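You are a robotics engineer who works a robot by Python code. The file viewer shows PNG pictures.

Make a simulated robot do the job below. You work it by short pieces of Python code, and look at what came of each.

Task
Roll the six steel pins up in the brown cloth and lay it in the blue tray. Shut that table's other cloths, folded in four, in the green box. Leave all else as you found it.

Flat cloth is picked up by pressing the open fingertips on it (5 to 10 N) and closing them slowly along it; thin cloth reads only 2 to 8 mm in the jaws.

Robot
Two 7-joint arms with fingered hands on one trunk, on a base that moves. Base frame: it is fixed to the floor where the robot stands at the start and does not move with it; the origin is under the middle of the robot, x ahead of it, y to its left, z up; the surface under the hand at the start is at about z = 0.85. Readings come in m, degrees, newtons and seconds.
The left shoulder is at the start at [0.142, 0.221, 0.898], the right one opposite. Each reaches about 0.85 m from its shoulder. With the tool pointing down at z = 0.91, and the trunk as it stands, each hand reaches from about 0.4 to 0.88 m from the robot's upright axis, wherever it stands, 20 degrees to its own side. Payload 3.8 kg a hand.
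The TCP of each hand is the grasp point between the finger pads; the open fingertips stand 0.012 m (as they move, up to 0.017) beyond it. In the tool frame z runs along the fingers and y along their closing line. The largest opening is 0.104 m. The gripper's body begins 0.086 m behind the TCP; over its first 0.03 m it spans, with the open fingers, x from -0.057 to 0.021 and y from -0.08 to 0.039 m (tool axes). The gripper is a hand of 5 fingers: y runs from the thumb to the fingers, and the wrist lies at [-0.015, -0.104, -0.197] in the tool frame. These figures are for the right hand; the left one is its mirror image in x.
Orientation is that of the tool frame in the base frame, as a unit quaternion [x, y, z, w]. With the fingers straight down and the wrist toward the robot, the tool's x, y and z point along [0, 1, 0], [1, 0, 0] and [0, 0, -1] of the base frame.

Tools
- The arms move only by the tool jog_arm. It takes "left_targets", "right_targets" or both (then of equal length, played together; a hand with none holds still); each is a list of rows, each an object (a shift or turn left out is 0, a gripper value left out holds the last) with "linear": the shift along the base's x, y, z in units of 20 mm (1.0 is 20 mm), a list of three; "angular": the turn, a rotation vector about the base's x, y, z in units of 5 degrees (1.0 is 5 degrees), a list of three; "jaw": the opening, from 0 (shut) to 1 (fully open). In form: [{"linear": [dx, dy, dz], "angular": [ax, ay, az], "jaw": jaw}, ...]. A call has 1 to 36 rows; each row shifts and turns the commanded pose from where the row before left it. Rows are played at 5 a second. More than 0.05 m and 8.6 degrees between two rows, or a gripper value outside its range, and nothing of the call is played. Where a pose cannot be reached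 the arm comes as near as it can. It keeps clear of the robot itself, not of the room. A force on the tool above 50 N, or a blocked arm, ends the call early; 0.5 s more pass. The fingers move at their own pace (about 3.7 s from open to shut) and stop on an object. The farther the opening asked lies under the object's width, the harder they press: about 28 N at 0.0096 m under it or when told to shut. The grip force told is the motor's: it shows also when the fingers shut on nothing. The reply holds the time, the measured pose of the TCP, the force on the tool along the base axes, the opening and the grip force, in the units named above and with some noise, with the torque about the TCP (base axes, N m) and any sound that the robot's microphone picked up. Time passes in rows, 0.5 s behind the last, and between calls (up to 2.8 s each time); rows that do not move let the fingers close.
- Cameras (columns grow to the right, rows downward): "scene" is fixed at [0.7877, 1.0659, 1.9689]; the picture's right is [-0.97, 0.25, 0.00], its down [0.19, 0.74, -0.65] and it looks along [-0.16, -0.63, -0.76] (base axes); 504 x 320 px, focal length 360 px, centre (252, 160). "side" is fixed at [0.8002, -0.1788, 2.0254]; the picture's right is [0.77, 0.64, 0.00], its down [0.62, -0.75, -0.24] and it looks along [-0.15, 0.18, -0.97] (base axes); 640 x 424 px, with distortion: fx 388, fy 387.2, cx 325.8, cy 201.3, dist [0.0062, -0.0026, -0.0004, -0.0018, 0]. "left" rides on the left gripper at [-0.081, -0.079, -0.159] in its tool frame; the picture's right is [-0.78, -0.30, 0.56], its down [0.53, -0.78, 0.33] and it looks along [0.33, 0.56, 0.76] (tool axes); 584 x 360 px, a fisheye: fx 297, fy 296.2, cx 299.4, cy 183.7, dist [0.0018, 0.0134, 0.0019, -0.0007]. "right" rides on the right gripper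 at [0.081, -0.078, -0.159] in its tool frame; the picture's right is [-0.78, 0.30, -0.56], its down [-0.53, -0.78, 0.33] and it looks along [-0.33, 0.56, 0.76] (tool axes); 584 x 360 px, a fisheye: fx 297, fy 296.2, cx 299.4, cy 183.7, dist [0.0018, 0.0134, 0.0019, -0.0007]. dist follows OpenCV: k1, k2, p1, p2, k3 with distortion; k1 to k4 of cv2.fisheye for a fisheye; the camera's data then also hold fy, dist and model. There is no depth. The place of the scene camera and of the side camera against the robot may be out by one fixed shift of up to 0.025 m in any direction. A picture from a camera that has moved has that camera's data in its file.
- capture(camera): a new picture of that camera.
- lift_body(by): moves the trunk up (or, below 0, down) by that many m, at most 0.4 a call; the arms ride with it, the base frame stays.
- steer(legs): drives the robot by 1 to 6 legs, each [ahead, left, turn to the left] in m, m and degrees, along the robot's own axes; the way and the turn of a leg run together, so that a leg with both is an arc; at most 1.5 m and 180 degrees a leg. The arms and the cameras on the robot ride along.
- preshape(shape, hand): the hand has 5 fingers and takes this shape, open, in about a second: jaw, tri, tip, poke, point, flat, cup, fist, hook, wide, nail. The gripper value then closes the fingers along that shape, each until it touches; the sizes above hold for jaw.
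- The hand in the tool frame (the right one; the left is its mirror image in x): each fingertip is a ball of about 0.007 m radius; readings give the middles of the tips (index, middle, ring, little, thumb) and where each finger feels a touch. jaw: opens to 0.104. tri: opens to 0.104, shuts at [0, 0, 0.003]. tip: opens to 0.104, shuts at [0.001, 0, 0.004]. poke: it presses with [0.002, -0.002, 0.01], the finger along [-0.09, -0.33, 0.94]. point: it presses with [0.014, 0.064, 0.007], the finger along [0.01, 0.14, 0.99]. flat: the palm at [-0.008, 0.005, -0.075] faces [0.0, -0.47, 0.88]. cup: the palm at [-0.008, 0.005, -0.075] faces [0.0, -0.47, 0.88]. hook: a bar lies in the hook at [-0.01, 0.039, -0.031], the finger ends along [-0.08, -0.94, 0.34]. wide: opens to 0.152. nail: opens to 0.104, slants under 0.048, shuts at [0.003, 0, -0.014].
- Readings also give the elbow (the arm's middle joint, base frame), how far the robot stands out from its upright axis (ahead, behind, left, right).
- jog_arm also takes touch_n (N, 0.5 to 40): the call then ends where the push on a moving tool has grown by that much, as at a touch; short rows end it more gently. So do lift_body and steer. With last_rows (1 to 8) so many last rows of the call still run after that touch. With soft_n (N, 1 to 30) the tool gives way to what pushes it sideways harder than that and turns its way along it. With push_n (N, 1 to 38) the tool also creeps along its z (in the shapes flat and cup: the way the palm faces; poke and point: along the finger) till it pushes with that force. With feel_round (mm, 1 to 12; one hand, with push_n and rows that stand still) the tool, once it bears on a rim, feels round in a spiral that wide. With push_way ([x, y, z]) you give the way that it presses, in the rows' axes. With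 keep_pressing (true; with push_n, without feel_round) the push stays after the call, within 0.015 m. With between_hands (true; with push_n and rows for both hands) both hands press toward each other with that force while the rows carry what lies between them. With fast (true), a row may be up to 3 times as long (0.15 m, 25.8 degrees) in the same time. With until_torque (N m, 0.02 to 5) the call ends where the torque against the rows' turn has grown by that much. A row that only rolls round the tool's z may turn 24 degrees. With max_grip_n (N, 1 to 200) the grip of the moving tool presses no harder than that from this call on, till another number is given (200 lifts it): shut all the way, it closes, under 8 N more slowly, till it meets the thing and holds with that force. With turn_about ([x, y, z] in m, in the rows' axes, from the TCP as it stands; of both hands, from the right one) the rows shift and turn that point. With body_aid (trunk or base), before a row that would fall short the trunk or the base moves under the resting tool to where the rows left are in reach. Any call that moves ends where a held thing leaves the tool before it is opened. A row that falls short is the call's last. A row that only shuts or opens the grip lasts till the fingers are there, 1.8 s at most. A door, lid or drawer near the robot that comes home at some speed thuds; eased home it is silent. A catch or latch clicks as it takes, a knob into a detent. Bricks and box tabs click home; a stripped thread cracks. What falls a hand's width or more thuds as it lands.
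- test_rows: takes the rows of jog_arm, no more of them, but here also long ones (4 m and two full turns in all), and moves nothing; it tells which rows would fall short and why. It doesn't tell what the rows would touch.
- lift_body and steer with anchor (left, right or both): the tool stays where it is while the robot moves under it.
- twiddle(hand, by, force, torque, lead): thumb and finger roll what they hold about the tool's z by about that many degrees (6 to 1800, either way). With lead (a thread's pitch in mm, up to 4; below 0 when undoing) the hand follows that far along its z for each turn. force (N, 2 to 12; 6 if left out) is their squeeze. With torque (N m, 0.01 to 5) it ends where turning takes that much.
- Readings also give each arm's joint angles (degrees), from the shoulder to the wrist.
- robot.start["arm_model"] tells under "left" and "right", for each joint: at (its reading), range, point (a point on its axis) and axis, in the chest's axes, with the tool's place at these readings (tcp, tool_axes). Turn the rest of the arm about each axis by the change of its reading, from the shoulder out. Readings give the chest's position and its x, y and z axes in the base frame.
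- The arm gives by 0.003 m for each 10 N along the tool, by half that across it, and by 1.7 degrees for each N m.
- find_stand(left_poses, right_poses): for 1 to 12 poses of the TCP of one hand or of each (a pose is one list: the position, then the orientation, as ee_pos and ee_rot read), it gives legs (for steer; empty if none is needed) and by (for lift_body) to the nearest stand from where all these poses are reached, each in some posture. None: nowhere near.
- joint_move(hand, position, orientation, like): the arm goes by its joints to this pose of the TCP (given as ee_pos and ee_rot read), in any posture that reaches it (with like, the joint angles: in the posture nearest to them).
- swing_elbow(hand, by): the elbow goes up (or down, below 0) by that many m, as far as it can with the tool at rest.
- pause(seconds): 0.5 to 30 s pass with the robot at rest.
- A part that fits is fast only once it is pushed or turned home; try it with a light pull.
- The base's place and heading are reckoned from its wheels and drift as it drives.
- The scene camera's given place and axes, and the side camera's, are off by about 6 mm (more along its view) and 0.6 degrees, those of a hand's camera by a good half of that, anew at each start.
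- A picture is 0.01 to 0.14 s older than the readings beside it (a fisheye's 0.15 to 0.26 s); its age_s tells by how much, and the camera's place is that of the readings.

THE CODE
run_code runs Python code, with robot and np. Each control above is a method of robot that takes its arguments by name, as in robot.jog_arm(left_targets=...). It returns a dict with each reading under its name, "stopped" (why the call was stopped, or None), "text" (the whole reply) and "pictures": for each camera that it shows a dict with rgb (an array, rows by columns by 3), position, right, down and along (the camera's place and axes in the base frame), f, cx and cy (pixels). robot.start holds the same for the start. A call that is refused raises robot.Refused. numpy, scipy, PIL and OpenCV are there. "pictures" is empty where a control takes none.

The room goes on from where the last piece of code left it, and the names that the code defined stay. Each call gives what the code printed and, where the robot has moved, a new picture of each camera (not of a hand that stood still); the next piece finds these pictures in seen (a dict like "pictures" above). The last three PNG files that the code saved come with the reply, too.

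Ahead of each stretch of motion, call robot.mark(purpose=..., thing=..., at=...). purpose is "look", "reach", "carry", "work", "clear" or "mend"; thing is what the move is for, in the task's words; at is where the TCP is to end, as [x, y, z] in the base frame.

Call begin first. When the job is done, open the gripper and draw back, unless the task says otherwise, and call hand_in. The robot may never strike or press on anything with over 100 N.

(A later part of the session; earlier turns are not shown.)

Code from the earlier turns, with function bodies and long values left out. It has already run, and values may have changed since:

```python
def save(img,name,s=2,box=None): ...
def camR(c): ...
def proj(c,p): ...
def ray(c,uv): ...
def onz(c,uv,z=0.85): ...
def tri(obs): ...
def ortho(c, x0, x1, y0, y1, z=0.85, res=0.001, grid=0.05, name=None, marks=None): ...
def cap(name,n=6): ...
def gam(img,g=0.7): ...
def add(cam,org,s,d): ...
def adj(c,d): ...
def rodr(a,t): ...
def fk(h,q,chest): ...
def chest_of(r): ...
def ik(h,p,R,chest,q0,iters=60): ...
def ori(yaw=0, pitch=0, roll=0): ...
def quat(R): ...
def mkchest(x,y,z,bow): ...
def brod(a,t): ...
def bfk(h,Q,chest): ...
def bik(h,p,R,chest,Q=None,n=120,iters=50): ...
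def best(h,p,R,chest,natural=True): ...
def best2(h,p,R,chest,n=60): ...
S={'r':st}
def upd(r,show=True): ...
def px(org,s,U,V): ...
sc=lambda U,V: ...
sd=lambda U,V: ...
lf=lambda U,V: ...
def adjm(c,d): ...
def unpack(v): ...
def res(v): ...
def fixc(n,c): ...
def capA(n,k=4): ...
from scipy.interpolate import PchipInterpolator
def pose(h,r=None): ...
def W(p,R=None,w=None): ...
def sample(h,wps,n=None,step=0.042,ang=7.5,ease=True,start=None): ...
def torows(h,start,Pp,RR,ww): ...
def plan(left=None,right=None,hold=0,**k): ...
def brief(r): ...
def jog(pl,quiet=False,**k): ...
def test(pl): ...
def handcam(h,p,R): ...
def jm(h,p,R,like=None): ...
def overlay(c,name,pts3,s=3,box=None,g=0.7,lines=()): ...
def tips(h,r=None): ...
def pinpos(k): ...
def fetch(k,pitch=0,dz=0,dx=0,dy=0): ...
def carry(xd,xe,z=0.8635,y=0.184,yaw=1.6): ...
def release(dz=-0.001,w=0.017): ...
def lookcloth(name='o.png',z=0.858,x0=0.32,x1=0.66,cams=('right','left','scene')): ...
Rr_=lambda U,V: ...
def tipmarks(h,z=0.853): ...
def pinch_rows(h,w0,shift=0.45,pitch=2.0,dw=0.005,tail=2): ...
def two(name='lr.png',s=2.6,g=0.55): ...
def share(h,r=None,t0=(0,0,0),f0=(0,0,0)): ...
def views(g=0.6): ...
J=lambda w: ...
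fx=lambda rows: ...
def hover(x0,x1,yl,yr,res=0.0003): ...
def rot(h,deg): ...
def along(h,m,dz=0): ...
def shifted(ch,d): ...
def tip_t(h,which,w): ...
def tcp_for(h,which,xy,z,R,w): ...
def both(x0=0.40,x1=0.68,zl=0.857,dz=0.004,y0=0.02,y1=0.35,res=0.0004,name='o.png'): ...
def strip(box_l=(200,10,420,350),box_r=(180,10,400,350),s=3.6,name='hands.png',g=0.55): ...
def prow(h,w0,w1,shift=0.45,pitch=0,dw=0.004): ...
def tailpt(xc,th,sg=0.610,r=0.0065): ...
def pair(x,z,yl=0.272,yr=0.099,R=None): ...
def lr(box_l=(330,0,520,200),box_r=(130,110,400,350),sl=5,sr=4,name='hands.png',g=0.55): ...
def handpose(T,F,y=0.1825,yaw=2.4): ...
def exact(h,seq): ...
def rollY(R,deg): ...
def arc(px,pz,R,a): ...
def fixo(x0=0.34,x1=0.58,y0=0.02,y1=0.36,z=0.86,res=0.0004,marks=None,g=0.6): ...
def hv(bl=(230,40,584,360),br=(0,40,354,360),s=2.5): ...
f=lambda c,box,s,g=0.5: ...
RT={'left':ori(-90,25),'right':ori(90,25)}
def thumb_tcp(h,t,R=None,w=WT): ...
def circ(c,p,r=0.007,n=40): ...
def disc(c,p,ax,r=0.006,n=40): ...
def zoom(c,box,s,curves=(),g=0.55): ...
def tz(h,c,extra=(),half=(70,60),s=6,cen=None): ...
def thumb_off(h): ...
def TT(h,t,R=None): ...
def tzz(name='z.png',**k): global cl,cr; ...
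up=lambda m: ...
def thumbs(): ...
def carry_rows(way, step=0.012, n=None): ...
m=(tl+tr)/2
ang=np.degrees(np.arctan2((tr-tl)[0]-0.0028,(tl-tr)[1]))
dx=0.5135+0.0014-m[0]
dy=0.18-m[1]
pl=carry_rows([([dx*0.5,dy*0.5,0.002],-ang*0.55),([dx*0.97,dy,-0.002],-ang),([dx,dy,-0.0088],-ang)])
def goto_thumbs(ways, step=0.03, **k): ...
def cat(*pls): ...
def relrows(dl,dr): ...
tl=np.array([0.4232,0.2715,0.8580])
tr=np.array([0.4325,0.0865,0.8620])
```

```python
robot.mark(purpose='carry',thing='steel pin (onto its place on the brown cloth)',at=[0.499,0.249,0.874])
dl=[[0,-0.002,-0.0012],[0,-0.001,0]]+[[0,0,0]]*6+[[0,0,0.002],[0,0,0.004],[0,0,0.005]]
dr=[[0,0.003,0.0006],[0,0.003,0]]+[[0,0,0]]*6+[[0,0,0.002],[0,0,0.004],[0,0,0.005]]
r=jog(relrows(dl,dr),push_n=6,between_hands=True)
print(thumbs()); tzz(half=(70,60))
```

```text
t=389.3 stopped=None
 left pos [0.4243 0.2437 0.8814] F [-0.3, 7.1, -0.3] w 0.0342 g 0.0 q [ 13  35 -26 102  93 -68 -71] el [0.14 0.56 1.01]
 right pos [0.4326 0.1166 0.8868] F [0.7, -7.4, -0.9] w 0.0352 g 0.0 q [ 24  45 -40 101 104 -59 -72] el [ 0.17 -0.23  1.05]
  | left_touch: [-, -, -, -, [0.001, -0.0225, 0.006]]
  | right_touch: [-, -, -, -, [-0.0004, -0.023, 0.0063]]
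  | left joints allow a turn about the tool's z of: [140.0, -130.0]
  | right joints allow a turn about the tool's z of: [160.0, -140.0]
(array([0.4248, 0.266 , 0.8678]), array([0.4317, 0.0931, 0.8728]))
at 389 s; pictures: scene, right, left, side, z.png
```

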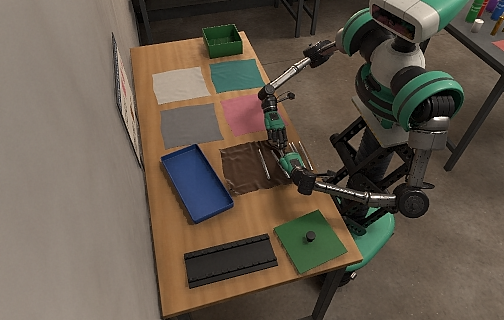

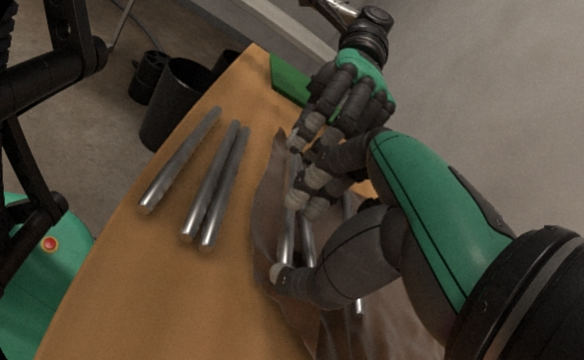

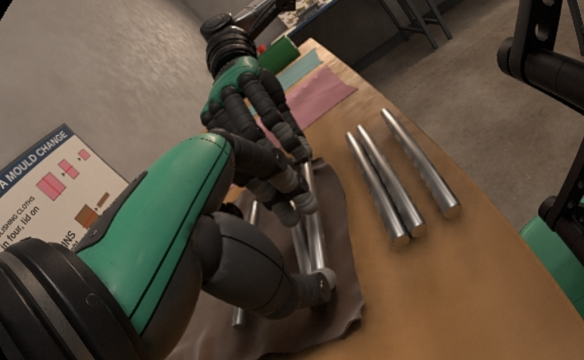

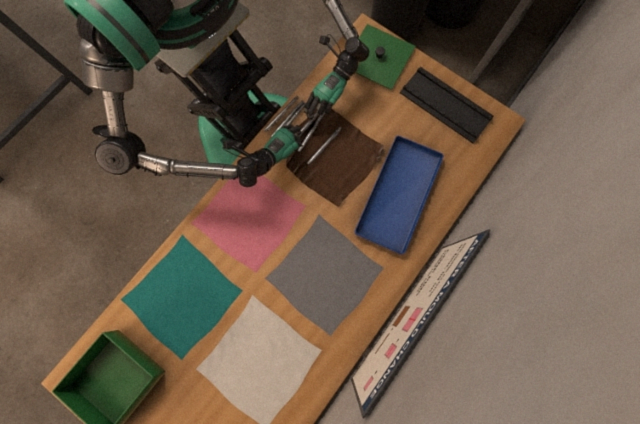

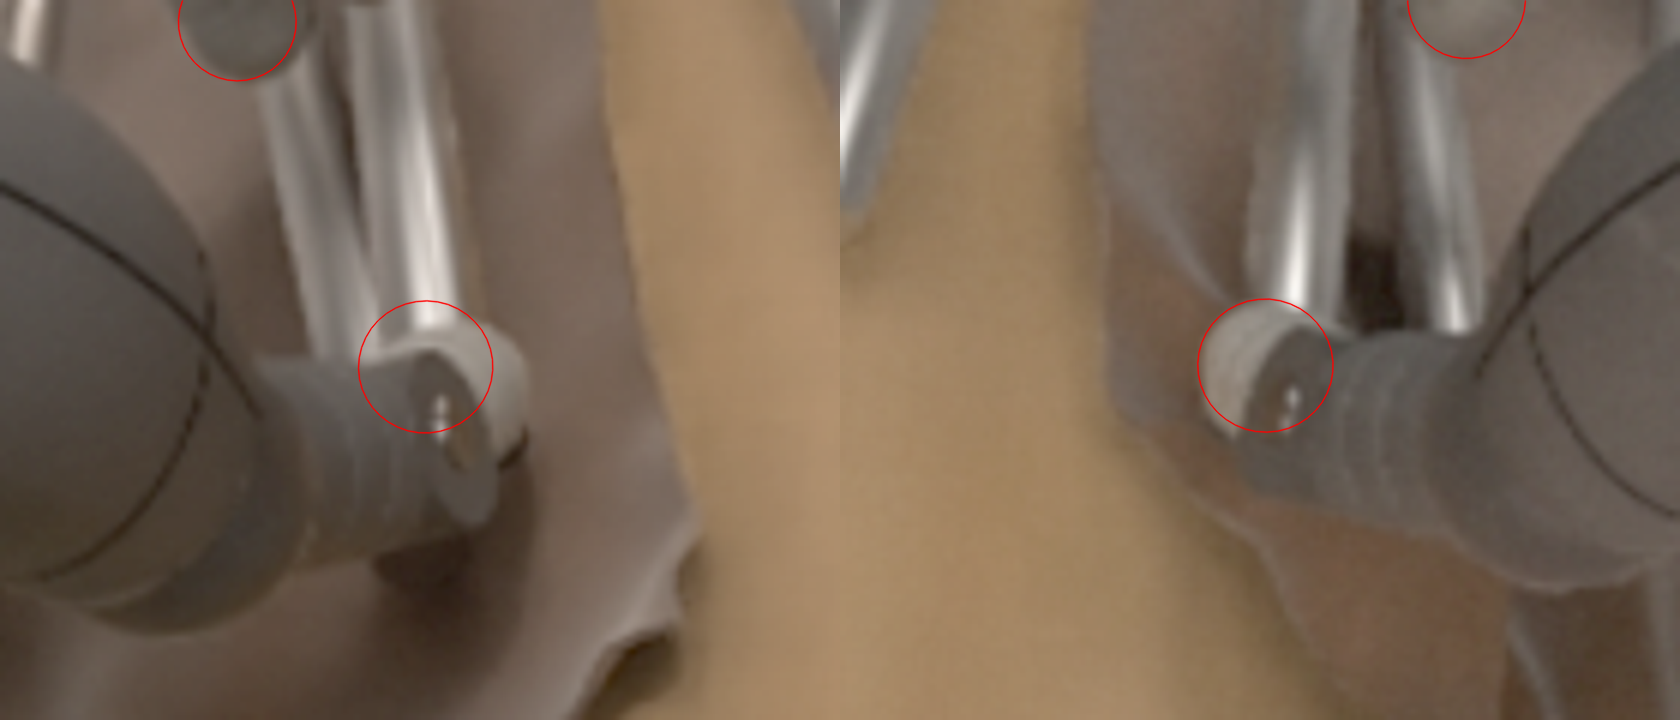

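```python
pl=carry_rows([([0.004,0,0.008],0),([0.035,0.004,0.011],-0.3),([0.060,0.006,0.004],-0.5),([0.068,0.006,-0.007],-0.5)])
print(len(pl['left_targets']))
r=jog(pl,push_n=6,between_hands=True)
print(thumbs())
tzz(); both(0.38,0.56,zl=0.856,dz=0.004,y0=0.04,y1=0.32,res=0.0003);
```

```text
9
t=391.6 stopped=None
 left pos [0.4922 0.2521 0.8752] F [0.1, 6.6, -0.4] w 0.0331 g 0.0 q [ 25  29 -27  85  94 -73 -76] el [0.19 0.53 1.01]
 right pos [0.4988 0.1199 0.879 ] F [0.6, -6.8, -0.4] w 0.0325 g 0.0 q [ 34  35 -41  83 104 -65 -77] el [ 0.22 -0.19  1.04]
  | left_touch: [-, -, -, -, [0.0011, -0.02, 0.0062]]
  | right_touch: [-, -, -, -, [-0.0015, -0.0191, 0.0059]]
  | left joints allow a turn about the tool's z of: [120.0, -170.0]
  | right joints allow a turn about the tool's z of: [170.0, -120.0]
(array([0.4918, 0.2733, 0.8617]), array([0.4993, 0.0988, 0.8655]))
at 392 s; pictures: scene, right, left, side, z.png, o.png
```

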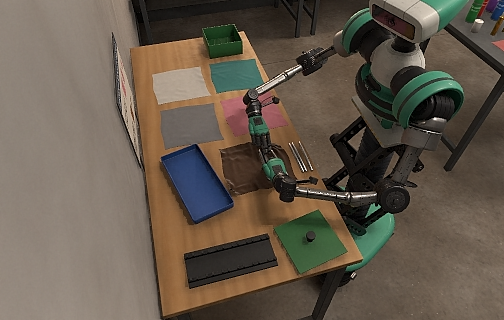

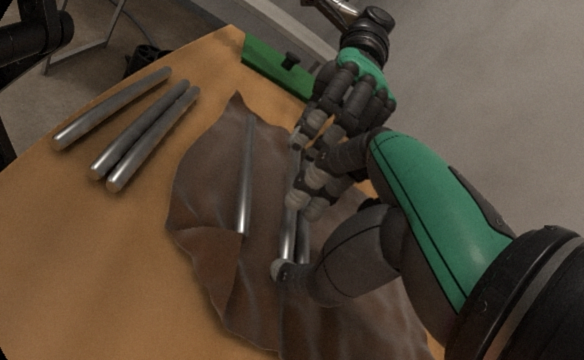

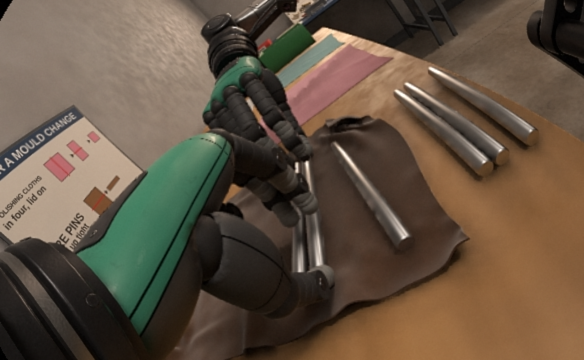

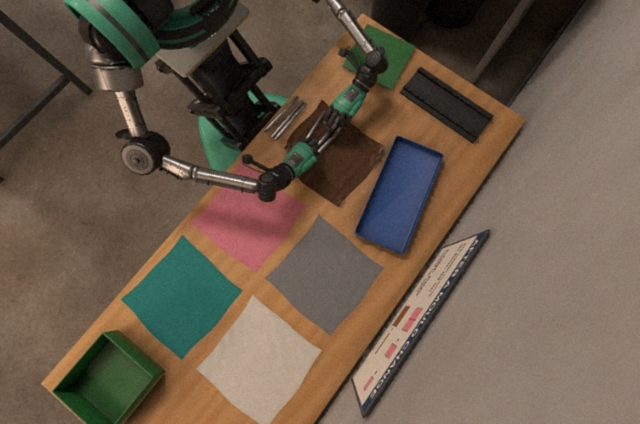

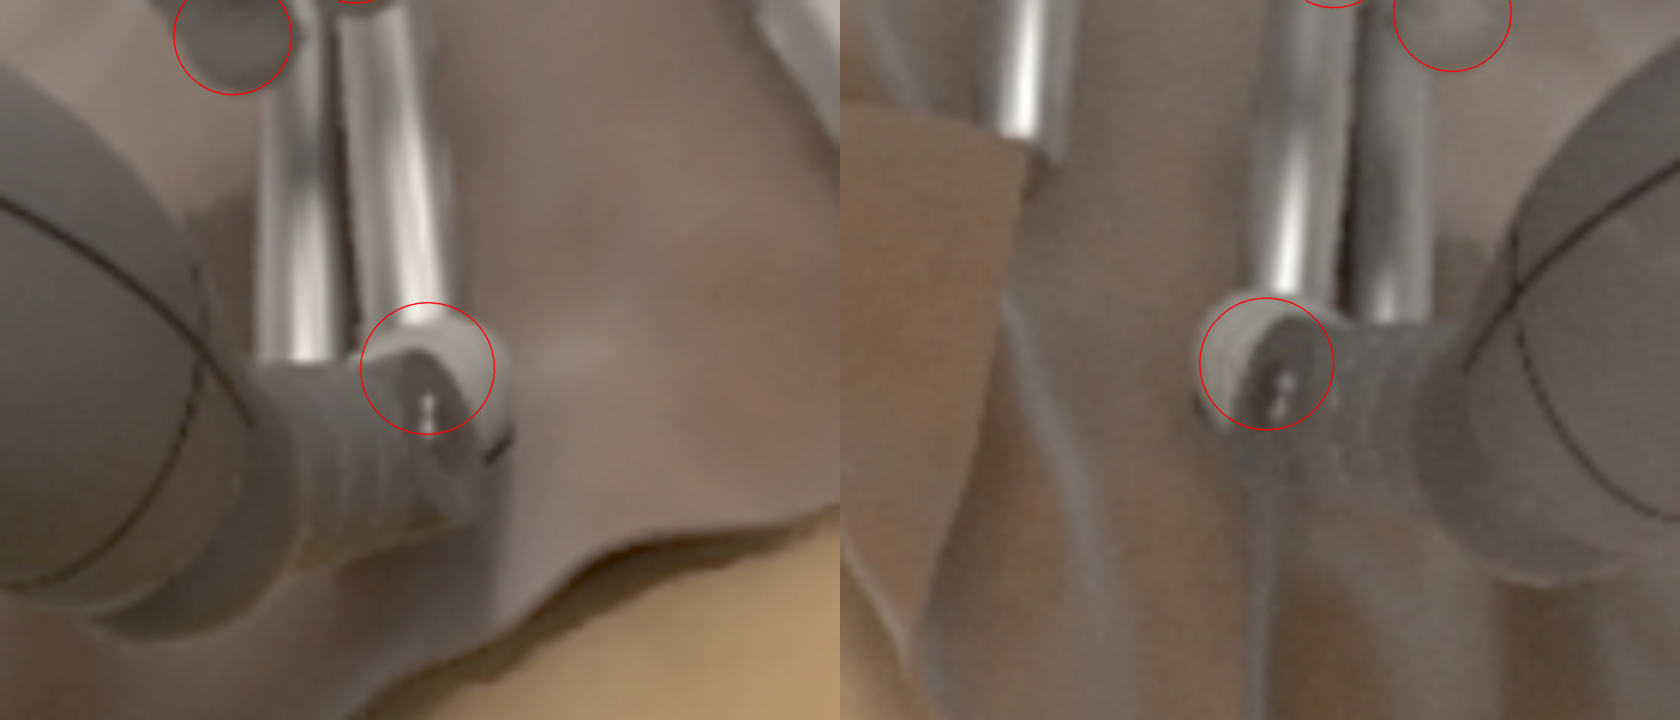

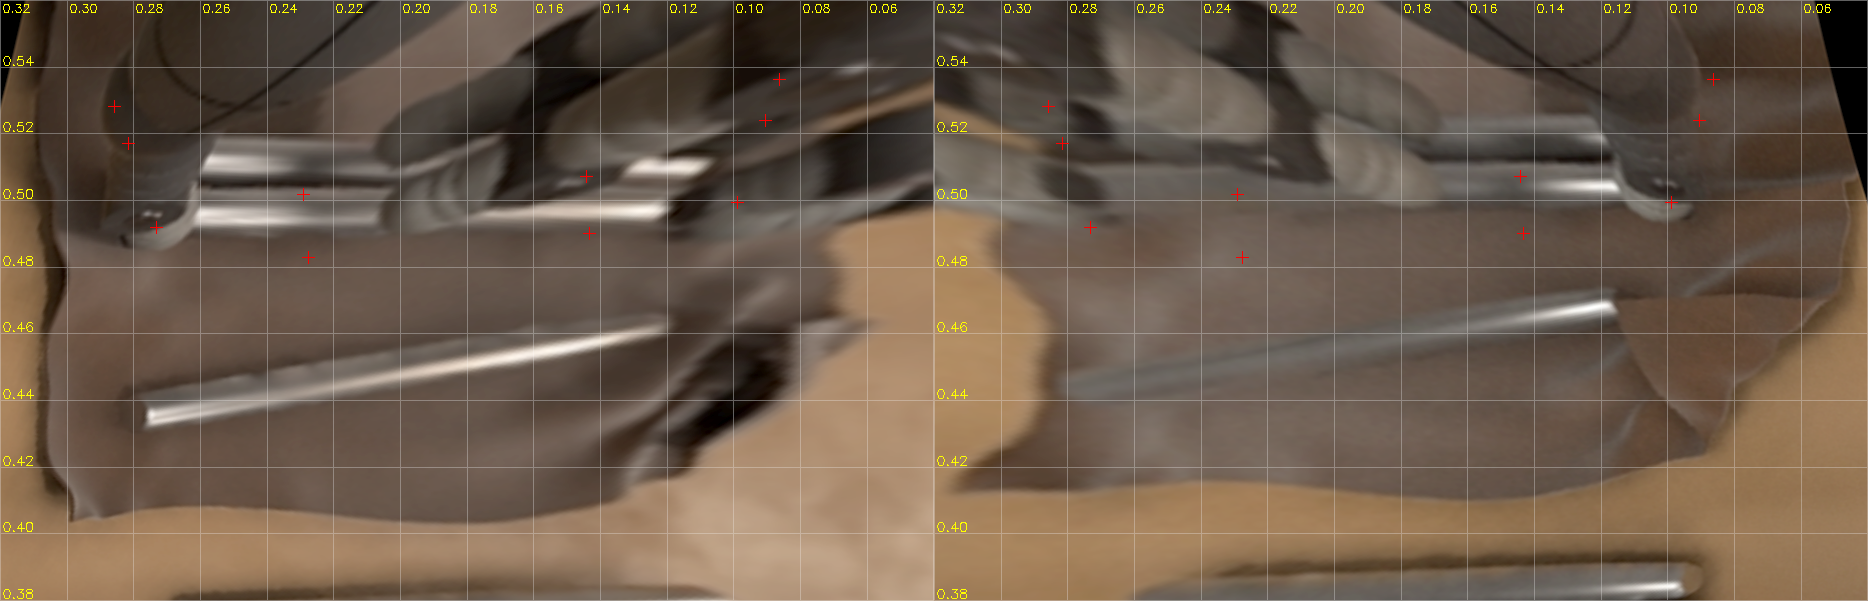

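```python
r=jog(relrows([[0.003,0,-0.0015],[0.002,0,-0.001],[0.0007,0,-0.0008],[0,0,0]],[[0.0025,0,-0.0008],[0.0015,0,-0.0006],[0.0007,0,-0.0006],[0,0,0]]),push_n=6,between_hands=True)
print(thumbs()); tzz()
```

```text
t=393.0 stopped=None
 left pos [0.4986 0.2517 0.8717] F [-0.1, 5.2, -0.3] w 0.0347 g 0.1 q [ 26  28 -28  83  94 -74 -78] el [0.2  0.53 1.02]
 right pos [0.5038 0.1196 0.878 ] F [0.5, -5.3, -0.5] w 0.0340 g 0.0 q [ 34  34 -41  82 104 -66 -77] el [ 0.22 -0.19  1.04]
  | left_touch: [-, -, -, -, [-0.0001, -0.0202, 0.0062]]
  | right_touch: [-, -, -, -, [-0.0017, -0.0198, 0.0061]]
  | left joints allow a turn about the tool's z of: [120.0, -170.0]
  | right joints allow a turn about the tool's z of: [170.0, -120.0]
(array([0.4982, 0.2729, 0.8581]), array([0.5043, 0.0985, 0.8645]))
at 393 s; pictures: scene, right, left, side, z.png
```

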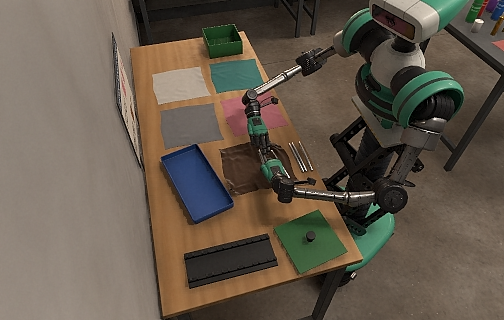

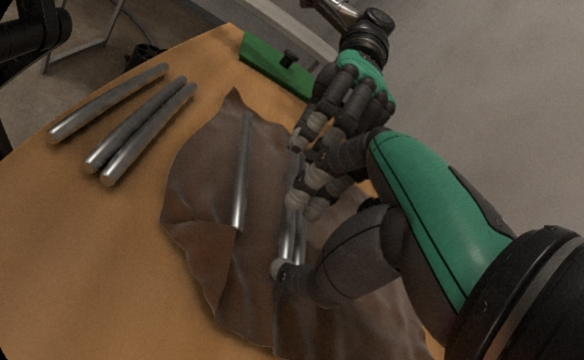

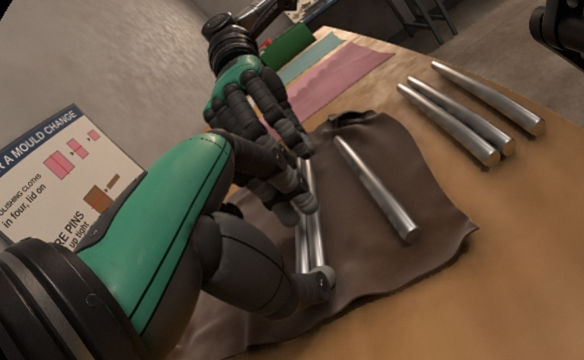

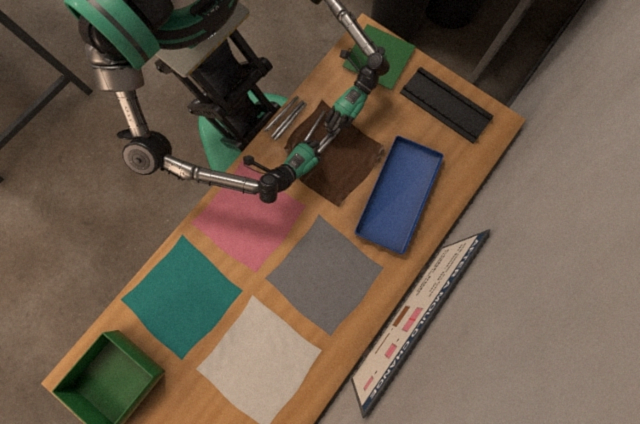

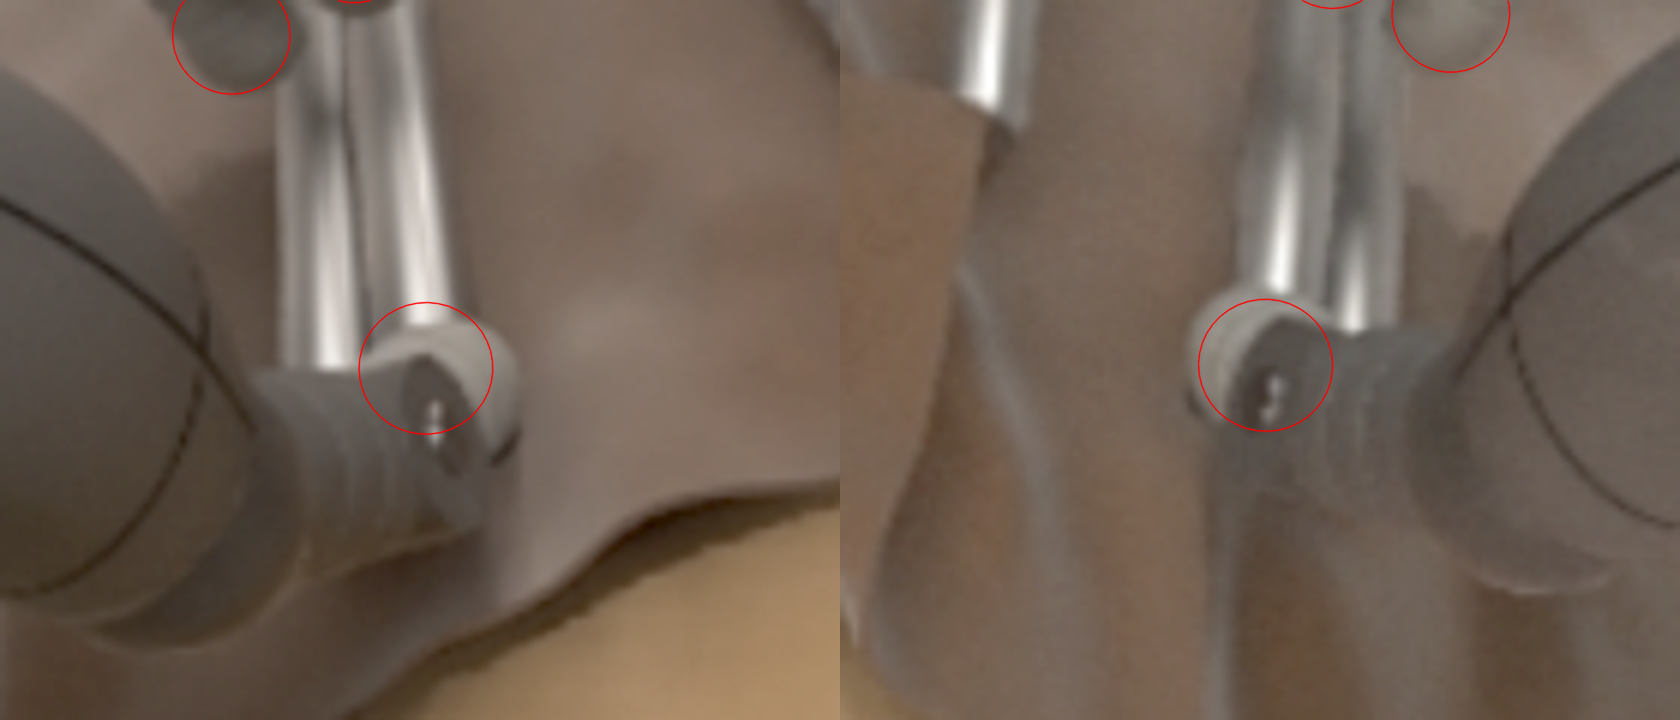

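```python
robot.mark(purpose='clear',thing='steel pin',at=[0.499,0.26,0.875])
r=jog(relrows([[0,0,-0.0005],[0,0.004,0],[0,0.005,0.0005],[0,0.001,0.002]],[[0,0,-0.0008],[0,-0.004,0],[0,-0.005,0.0005],[0,-0.001,0.001]]),quiet=True)
print(thumbs())
robot.mark(purpose='mend',thing='brown cloth (brush its folded corner open)',at=[0.41,0.06,0.878])
L=[W(TT('left',[0.497,0.285,0.874]),RT['left']),W(TT('left',[0.47,0.288,0.880])),W(TT('left',[0.436,0.290,0.876]))]
Rr=[W(TT('right',[0.487,0.096,0.8652]),RT['right']),W(TT('right',[0.463,0.090,0.8648])),W(TT('right',[0.44,0.068,0.8645])),W(TT('right',[0.408,0.042,0.8645])),W(TT('right',[0.398,0.035,0.870]))]
pl=plan(left=L,right=Rr,step=0.014); print(len(pl['left_targets']))
r=jog(pl)
print(thumbs()); both(0.36,0.56,zl=0.852,dz=0.004,y0=0.02,y1=0.32,res=0.00033); hv();
```

```text
(array([0.498 , 0.2808, 0.8609]), array([0.5031, 0.0915, 0.8658]))
11
t=396.9 stopped=None
 left pos [0.4359 0.2679 0.8894] F [0.2, -0.2, 0.3] w 0.0349 g 0.0 q [ 14  36 -23 100  96 -72 -73] el [0.14 0.57 1.01]
 right pos [0.3969 0.056  0.8833] F [0.4, 0.0, 0.1] w 0.0349 g 0.1 q [ 12  54 -30 106 111 -60 -80] el [ 0.12 -0.27  1.07]
  | left joints allow a turn about the tool's z of: [130.0, -160.0]
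  | right joints allow a turn about the tool's z of: [40.0, -130.0]
(array([0.4359, 0.2895, 0.8761]), array([0.3964, 0.0347, 0.8705]))
at 397 s; pictures: scene, right, left, side, o.png, hands.png
```

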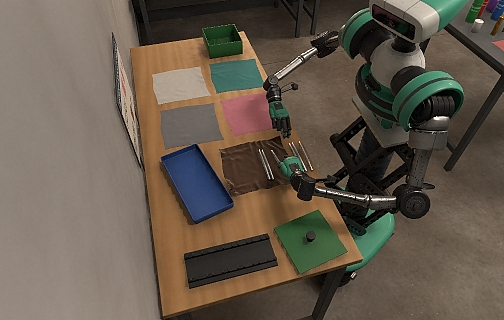

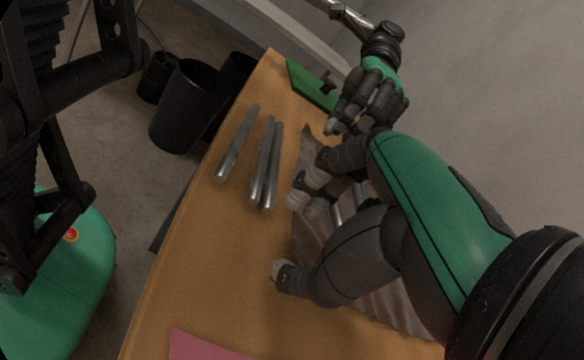

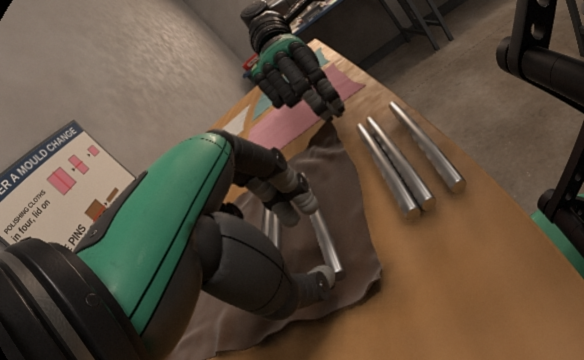

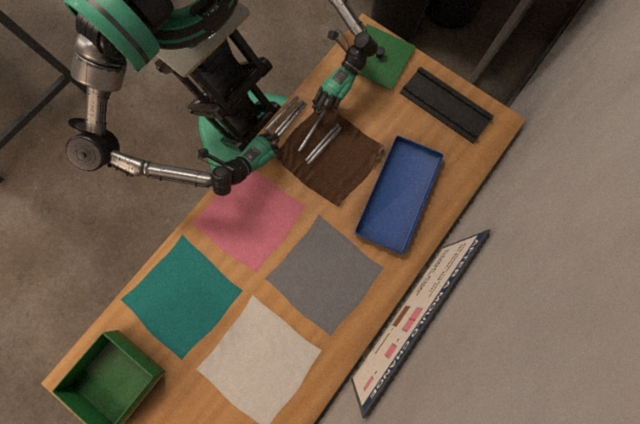

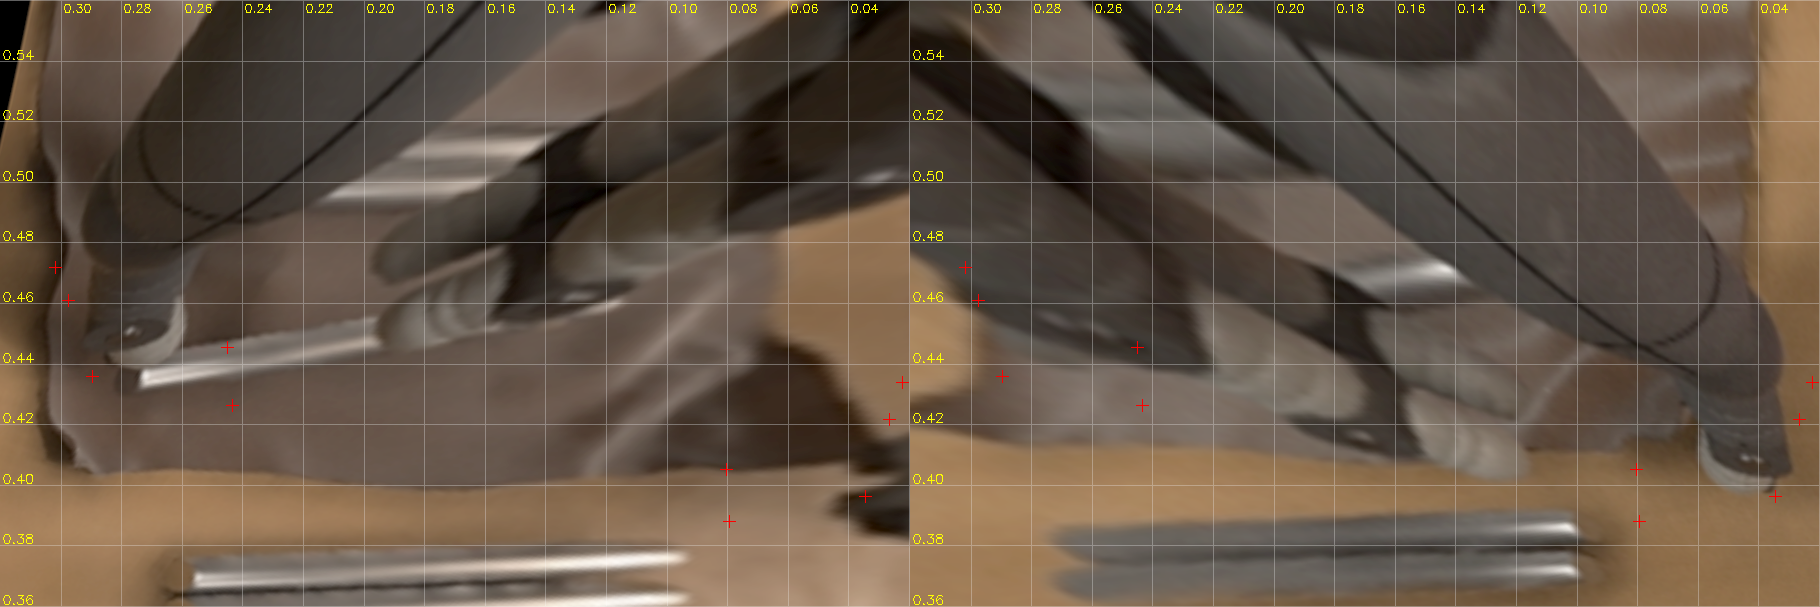

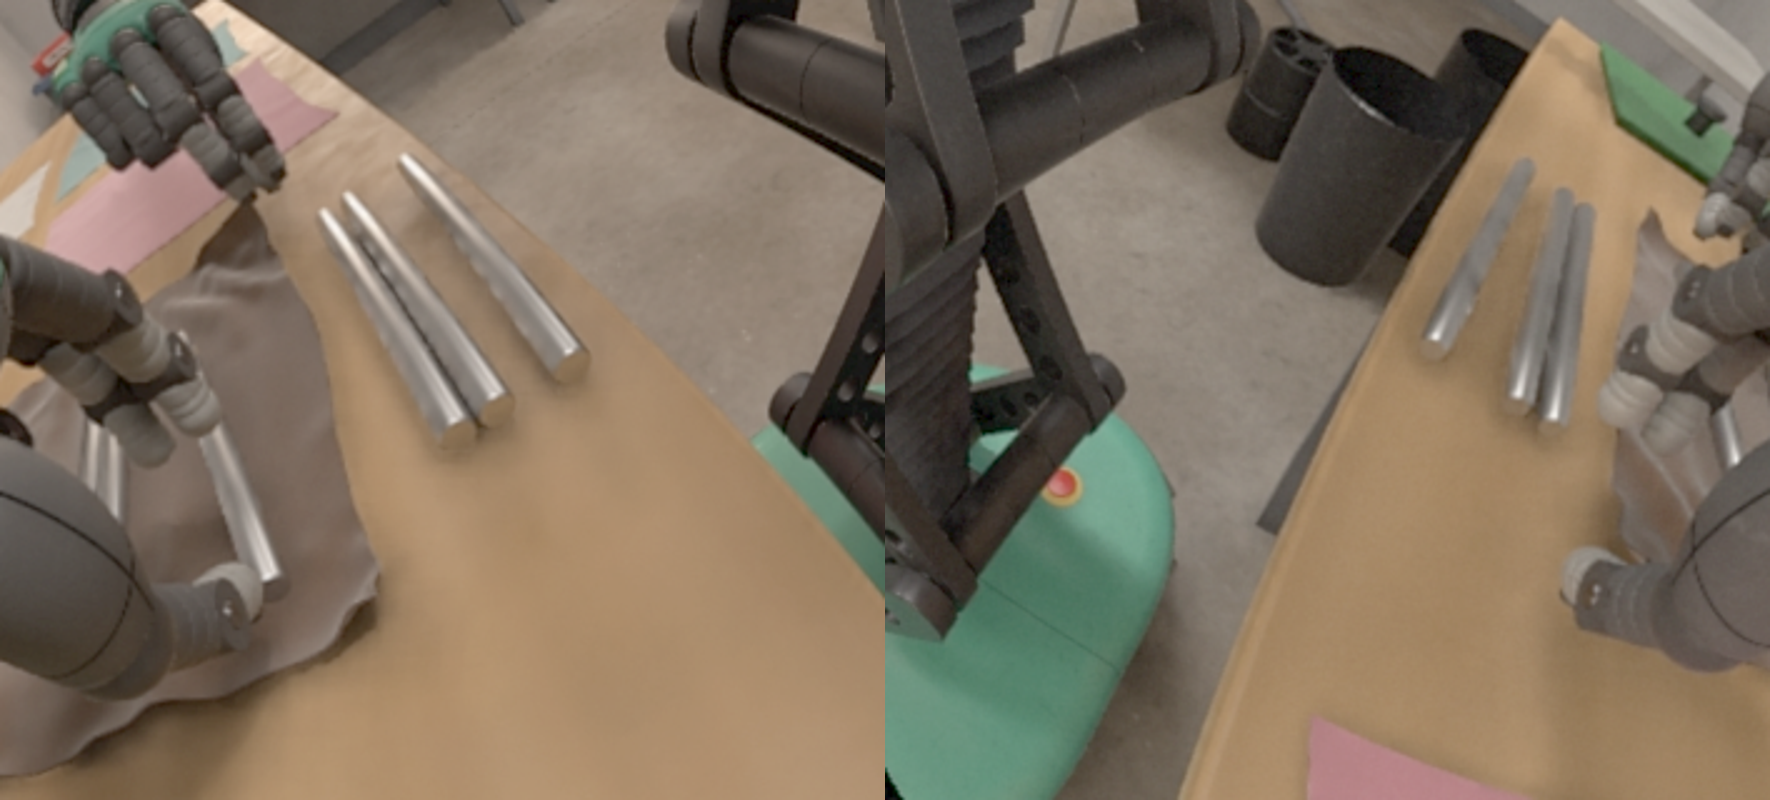

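```python
robot.mark(purpose='reach',thing='steel pin',at=[0.4705,0.131,0.877])
L=[W(TT('left',[0.4355,0.2885,0.872]),RT['left']),W(TT('left',[0.4355,0.288,0.866]))]
Rr=[W(TT('right',[0.402,0.045,0.886]),RT['right']),W(TT('right',[0.44,0.08,0.889])),W(TT('right',[0.468,0.105,0.880])),W(TT('right',[0.4705,0.1085,0.871]))]
r=jog(plan(left=L,right=Rr,step=0.022),quiet=True)
r=jog(goto_thumbs([([0.4355,0.288,0.8578],[0.4705,0.1085,0.8635])],step=0.006),touch_n=2.5)
print(thumbs()); tzz()
```

```text
t=399.9 stopped=None
 left pos [0.4359 0.2663 0.8706] F [0.1, -0.3, 0.4] w 0.0349 g 0.0 q [ 13  35 -23  98  95 -70 -75] el [0.14 0.56 1.01]
 right pos [0.4692 0.1309 0.8767] F [0.7, 0.0, 0.3] w 0.0352 g 0.0 q [ 28  37 -40  91 102 -62 -75] el [ 0.19 -0.2   1.04]
  | right_touch: [-, -, -, -, [0.0012, -0.0189, 0.0057]]
  | left joints allow a turn about the tool's z of: [130.0, -140.0]
  | right joints allow a turn about the tool's z of: [160.0, -130.0]
(array([0.4358, 0.2879, 0.8573]), array([0.4696, 0.109 , 0.8632]))
at 400 s; pictures: scene, right, left, side, z.png
```

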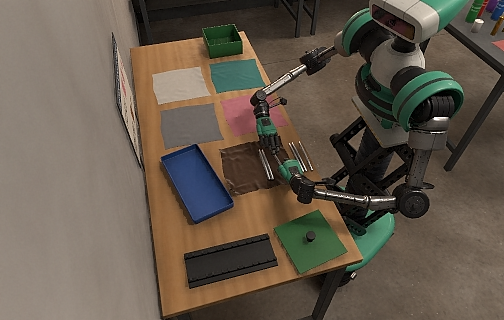

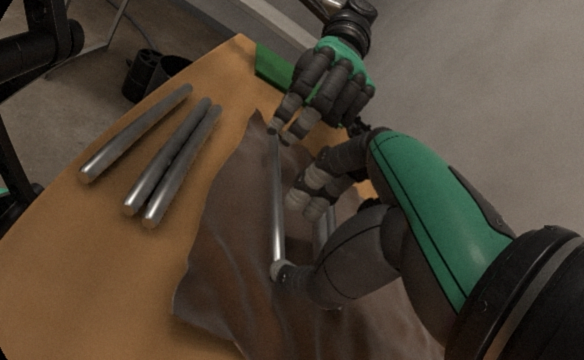

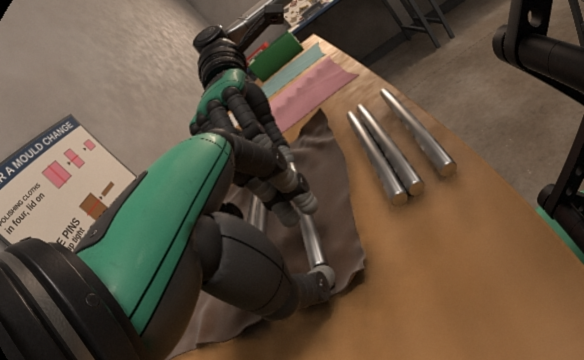

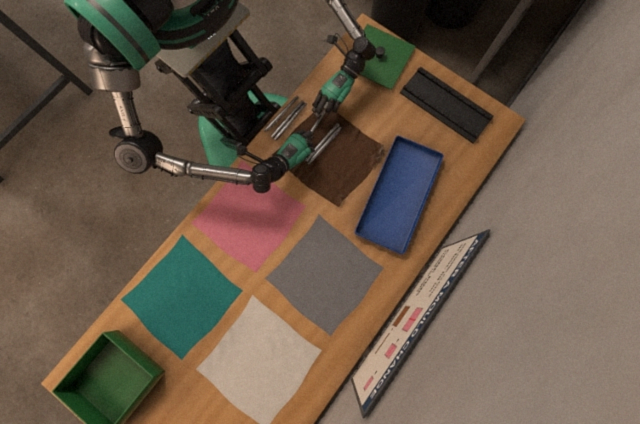

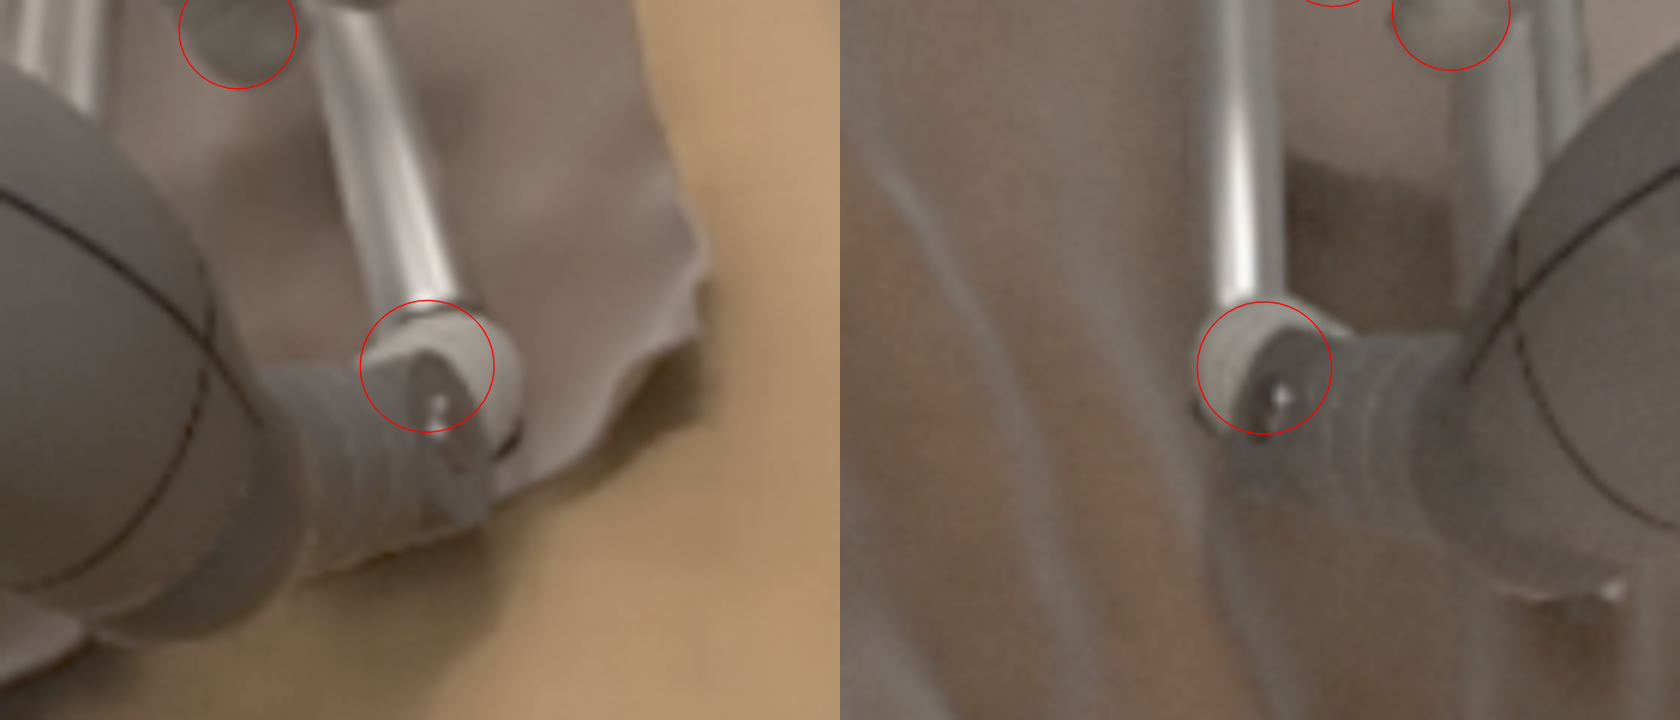

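```python
robot.mark(purpose='carry',thing='steel pin (onto its place on the brown cloth)',at=[0.489,0.251,0.872])
def squeeze_lift(inl,inr,dzl=0,dzr=0,lift=(0.002,0.004)):
    tl,tr=thumbs(); u=(tl-tr)*[1,1,0]; u/=np.linalg.norm(u)
    dl=[-u*inl*0.6+[0,0,dzl],-u*inl*0.4]+[[0,0,0]]*5+[[0,0,z] for z in lift]
    dr=[u*inr*0.6+[0,0,dzr],u*inr*0.4]+[[0,0,0]]*5+[[0,0,z] for z in lift]
    return jog(relrows(dl,dr),push_n=6,between_hands=True)
def to_thumbs(xl,xr,ym):
    tl,tr=thumbs(); m=(tl+tr)/2; Ld=np.linalg.norm((tl-tr)[:2])
    a0=np.degrees(np.arcsin((tr-tl)[0]/Ld)); a1=np.degrees(np.arcsin((xr-xl)/Ld))
    return (xl+xr)/2-m[0], ym-m[1], a1-a0
r=squeeze_lift(0.004,0.0,0.0003,0.0003); print(thumbs())
ok=r['left_force'][1]>3.5 and r['right_force'][1]<-3.5
if ok:
    dx,dy,da=to_thumbs(0.485,0.493,0.1857); print(dx,dy,da)
    r=jog(carry_rows([([dx*0.55,dy*0.6,0.001],da*0.7),([dx,dy,-0.003],da)],step=0.008),push_n=6,between_hands=True)
print(thumbs())
tzz(); both(0.38,0.56,zl=0.856,dz=0.004,y0=0.04,y1=0.32,res=0.0003);
```

```text
t=402.4 stopped=None
 left pos [0.438 0.258 0.878] F [-0.9, 6.3, 0.0] w 0.0362 g 0.1 q [ 14  35 -24  99  94 -70 -73] el [0.15 0.56 1.01]
 right pos [0.4689 0.1334 0.8818] F [1.6, -6.1, -0.6] w 0.0349 g 0.0 q [ 29  37 -40  92 102 -62 -73] el [ 0.19 -0.2   1.04]
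  | left_touch: [-, -, -, -, [0.0013, -0.0221, 0.0051]]
  | right_touch: [-, -, -, -, [0.0001, -0.0224, 0.0066]]
  | left joints allow a turn about the tool's z of: [130.0, -140.0]
  | right joints allow a turn about the tool's z of: [160.0, -130.0]
(array([0.4373, 0.2815, 0.8649]), array([0.4705, 0.1089, 0.8674]))
0.03511052596062736 -0.009469325682337715 -8.29797435077796
t=404.4 stopped=None
 left pos [0.4858 0.2523 0.8742] F [0.0, 7.1, -1.0] w 0.0342 g 0.1 q [ 24  30 -26  87  93 -73 -76] el [0.19 0.53 1.01]
 right pos [0.4909 0.1211 0.8797] F [0.6, -7.3, -0.6] w 0.0354 g 0.0 q [ 32  35 -40  86 103 -65 -76] el [ 0.21 -0.19  1.04]
  | left_touch: [-, -, -, -, [0.0014, -0.0211, 0.006]]
  | right_touch: [-, -, -, -, [0.0005, -0.0189, 0.0053]]
  | left joints allow a turn about the tool's z of: [120.0, -170.0]
  | right joints allow a turn about the tool's z of: [170.0, -120.0]
(array([0.4865, 0.2743, 0.8606]), array([0.4906, 0.1003, 0.8677]))
at 404 s; pictures: scene, right, left, side, z.png, o.png
```

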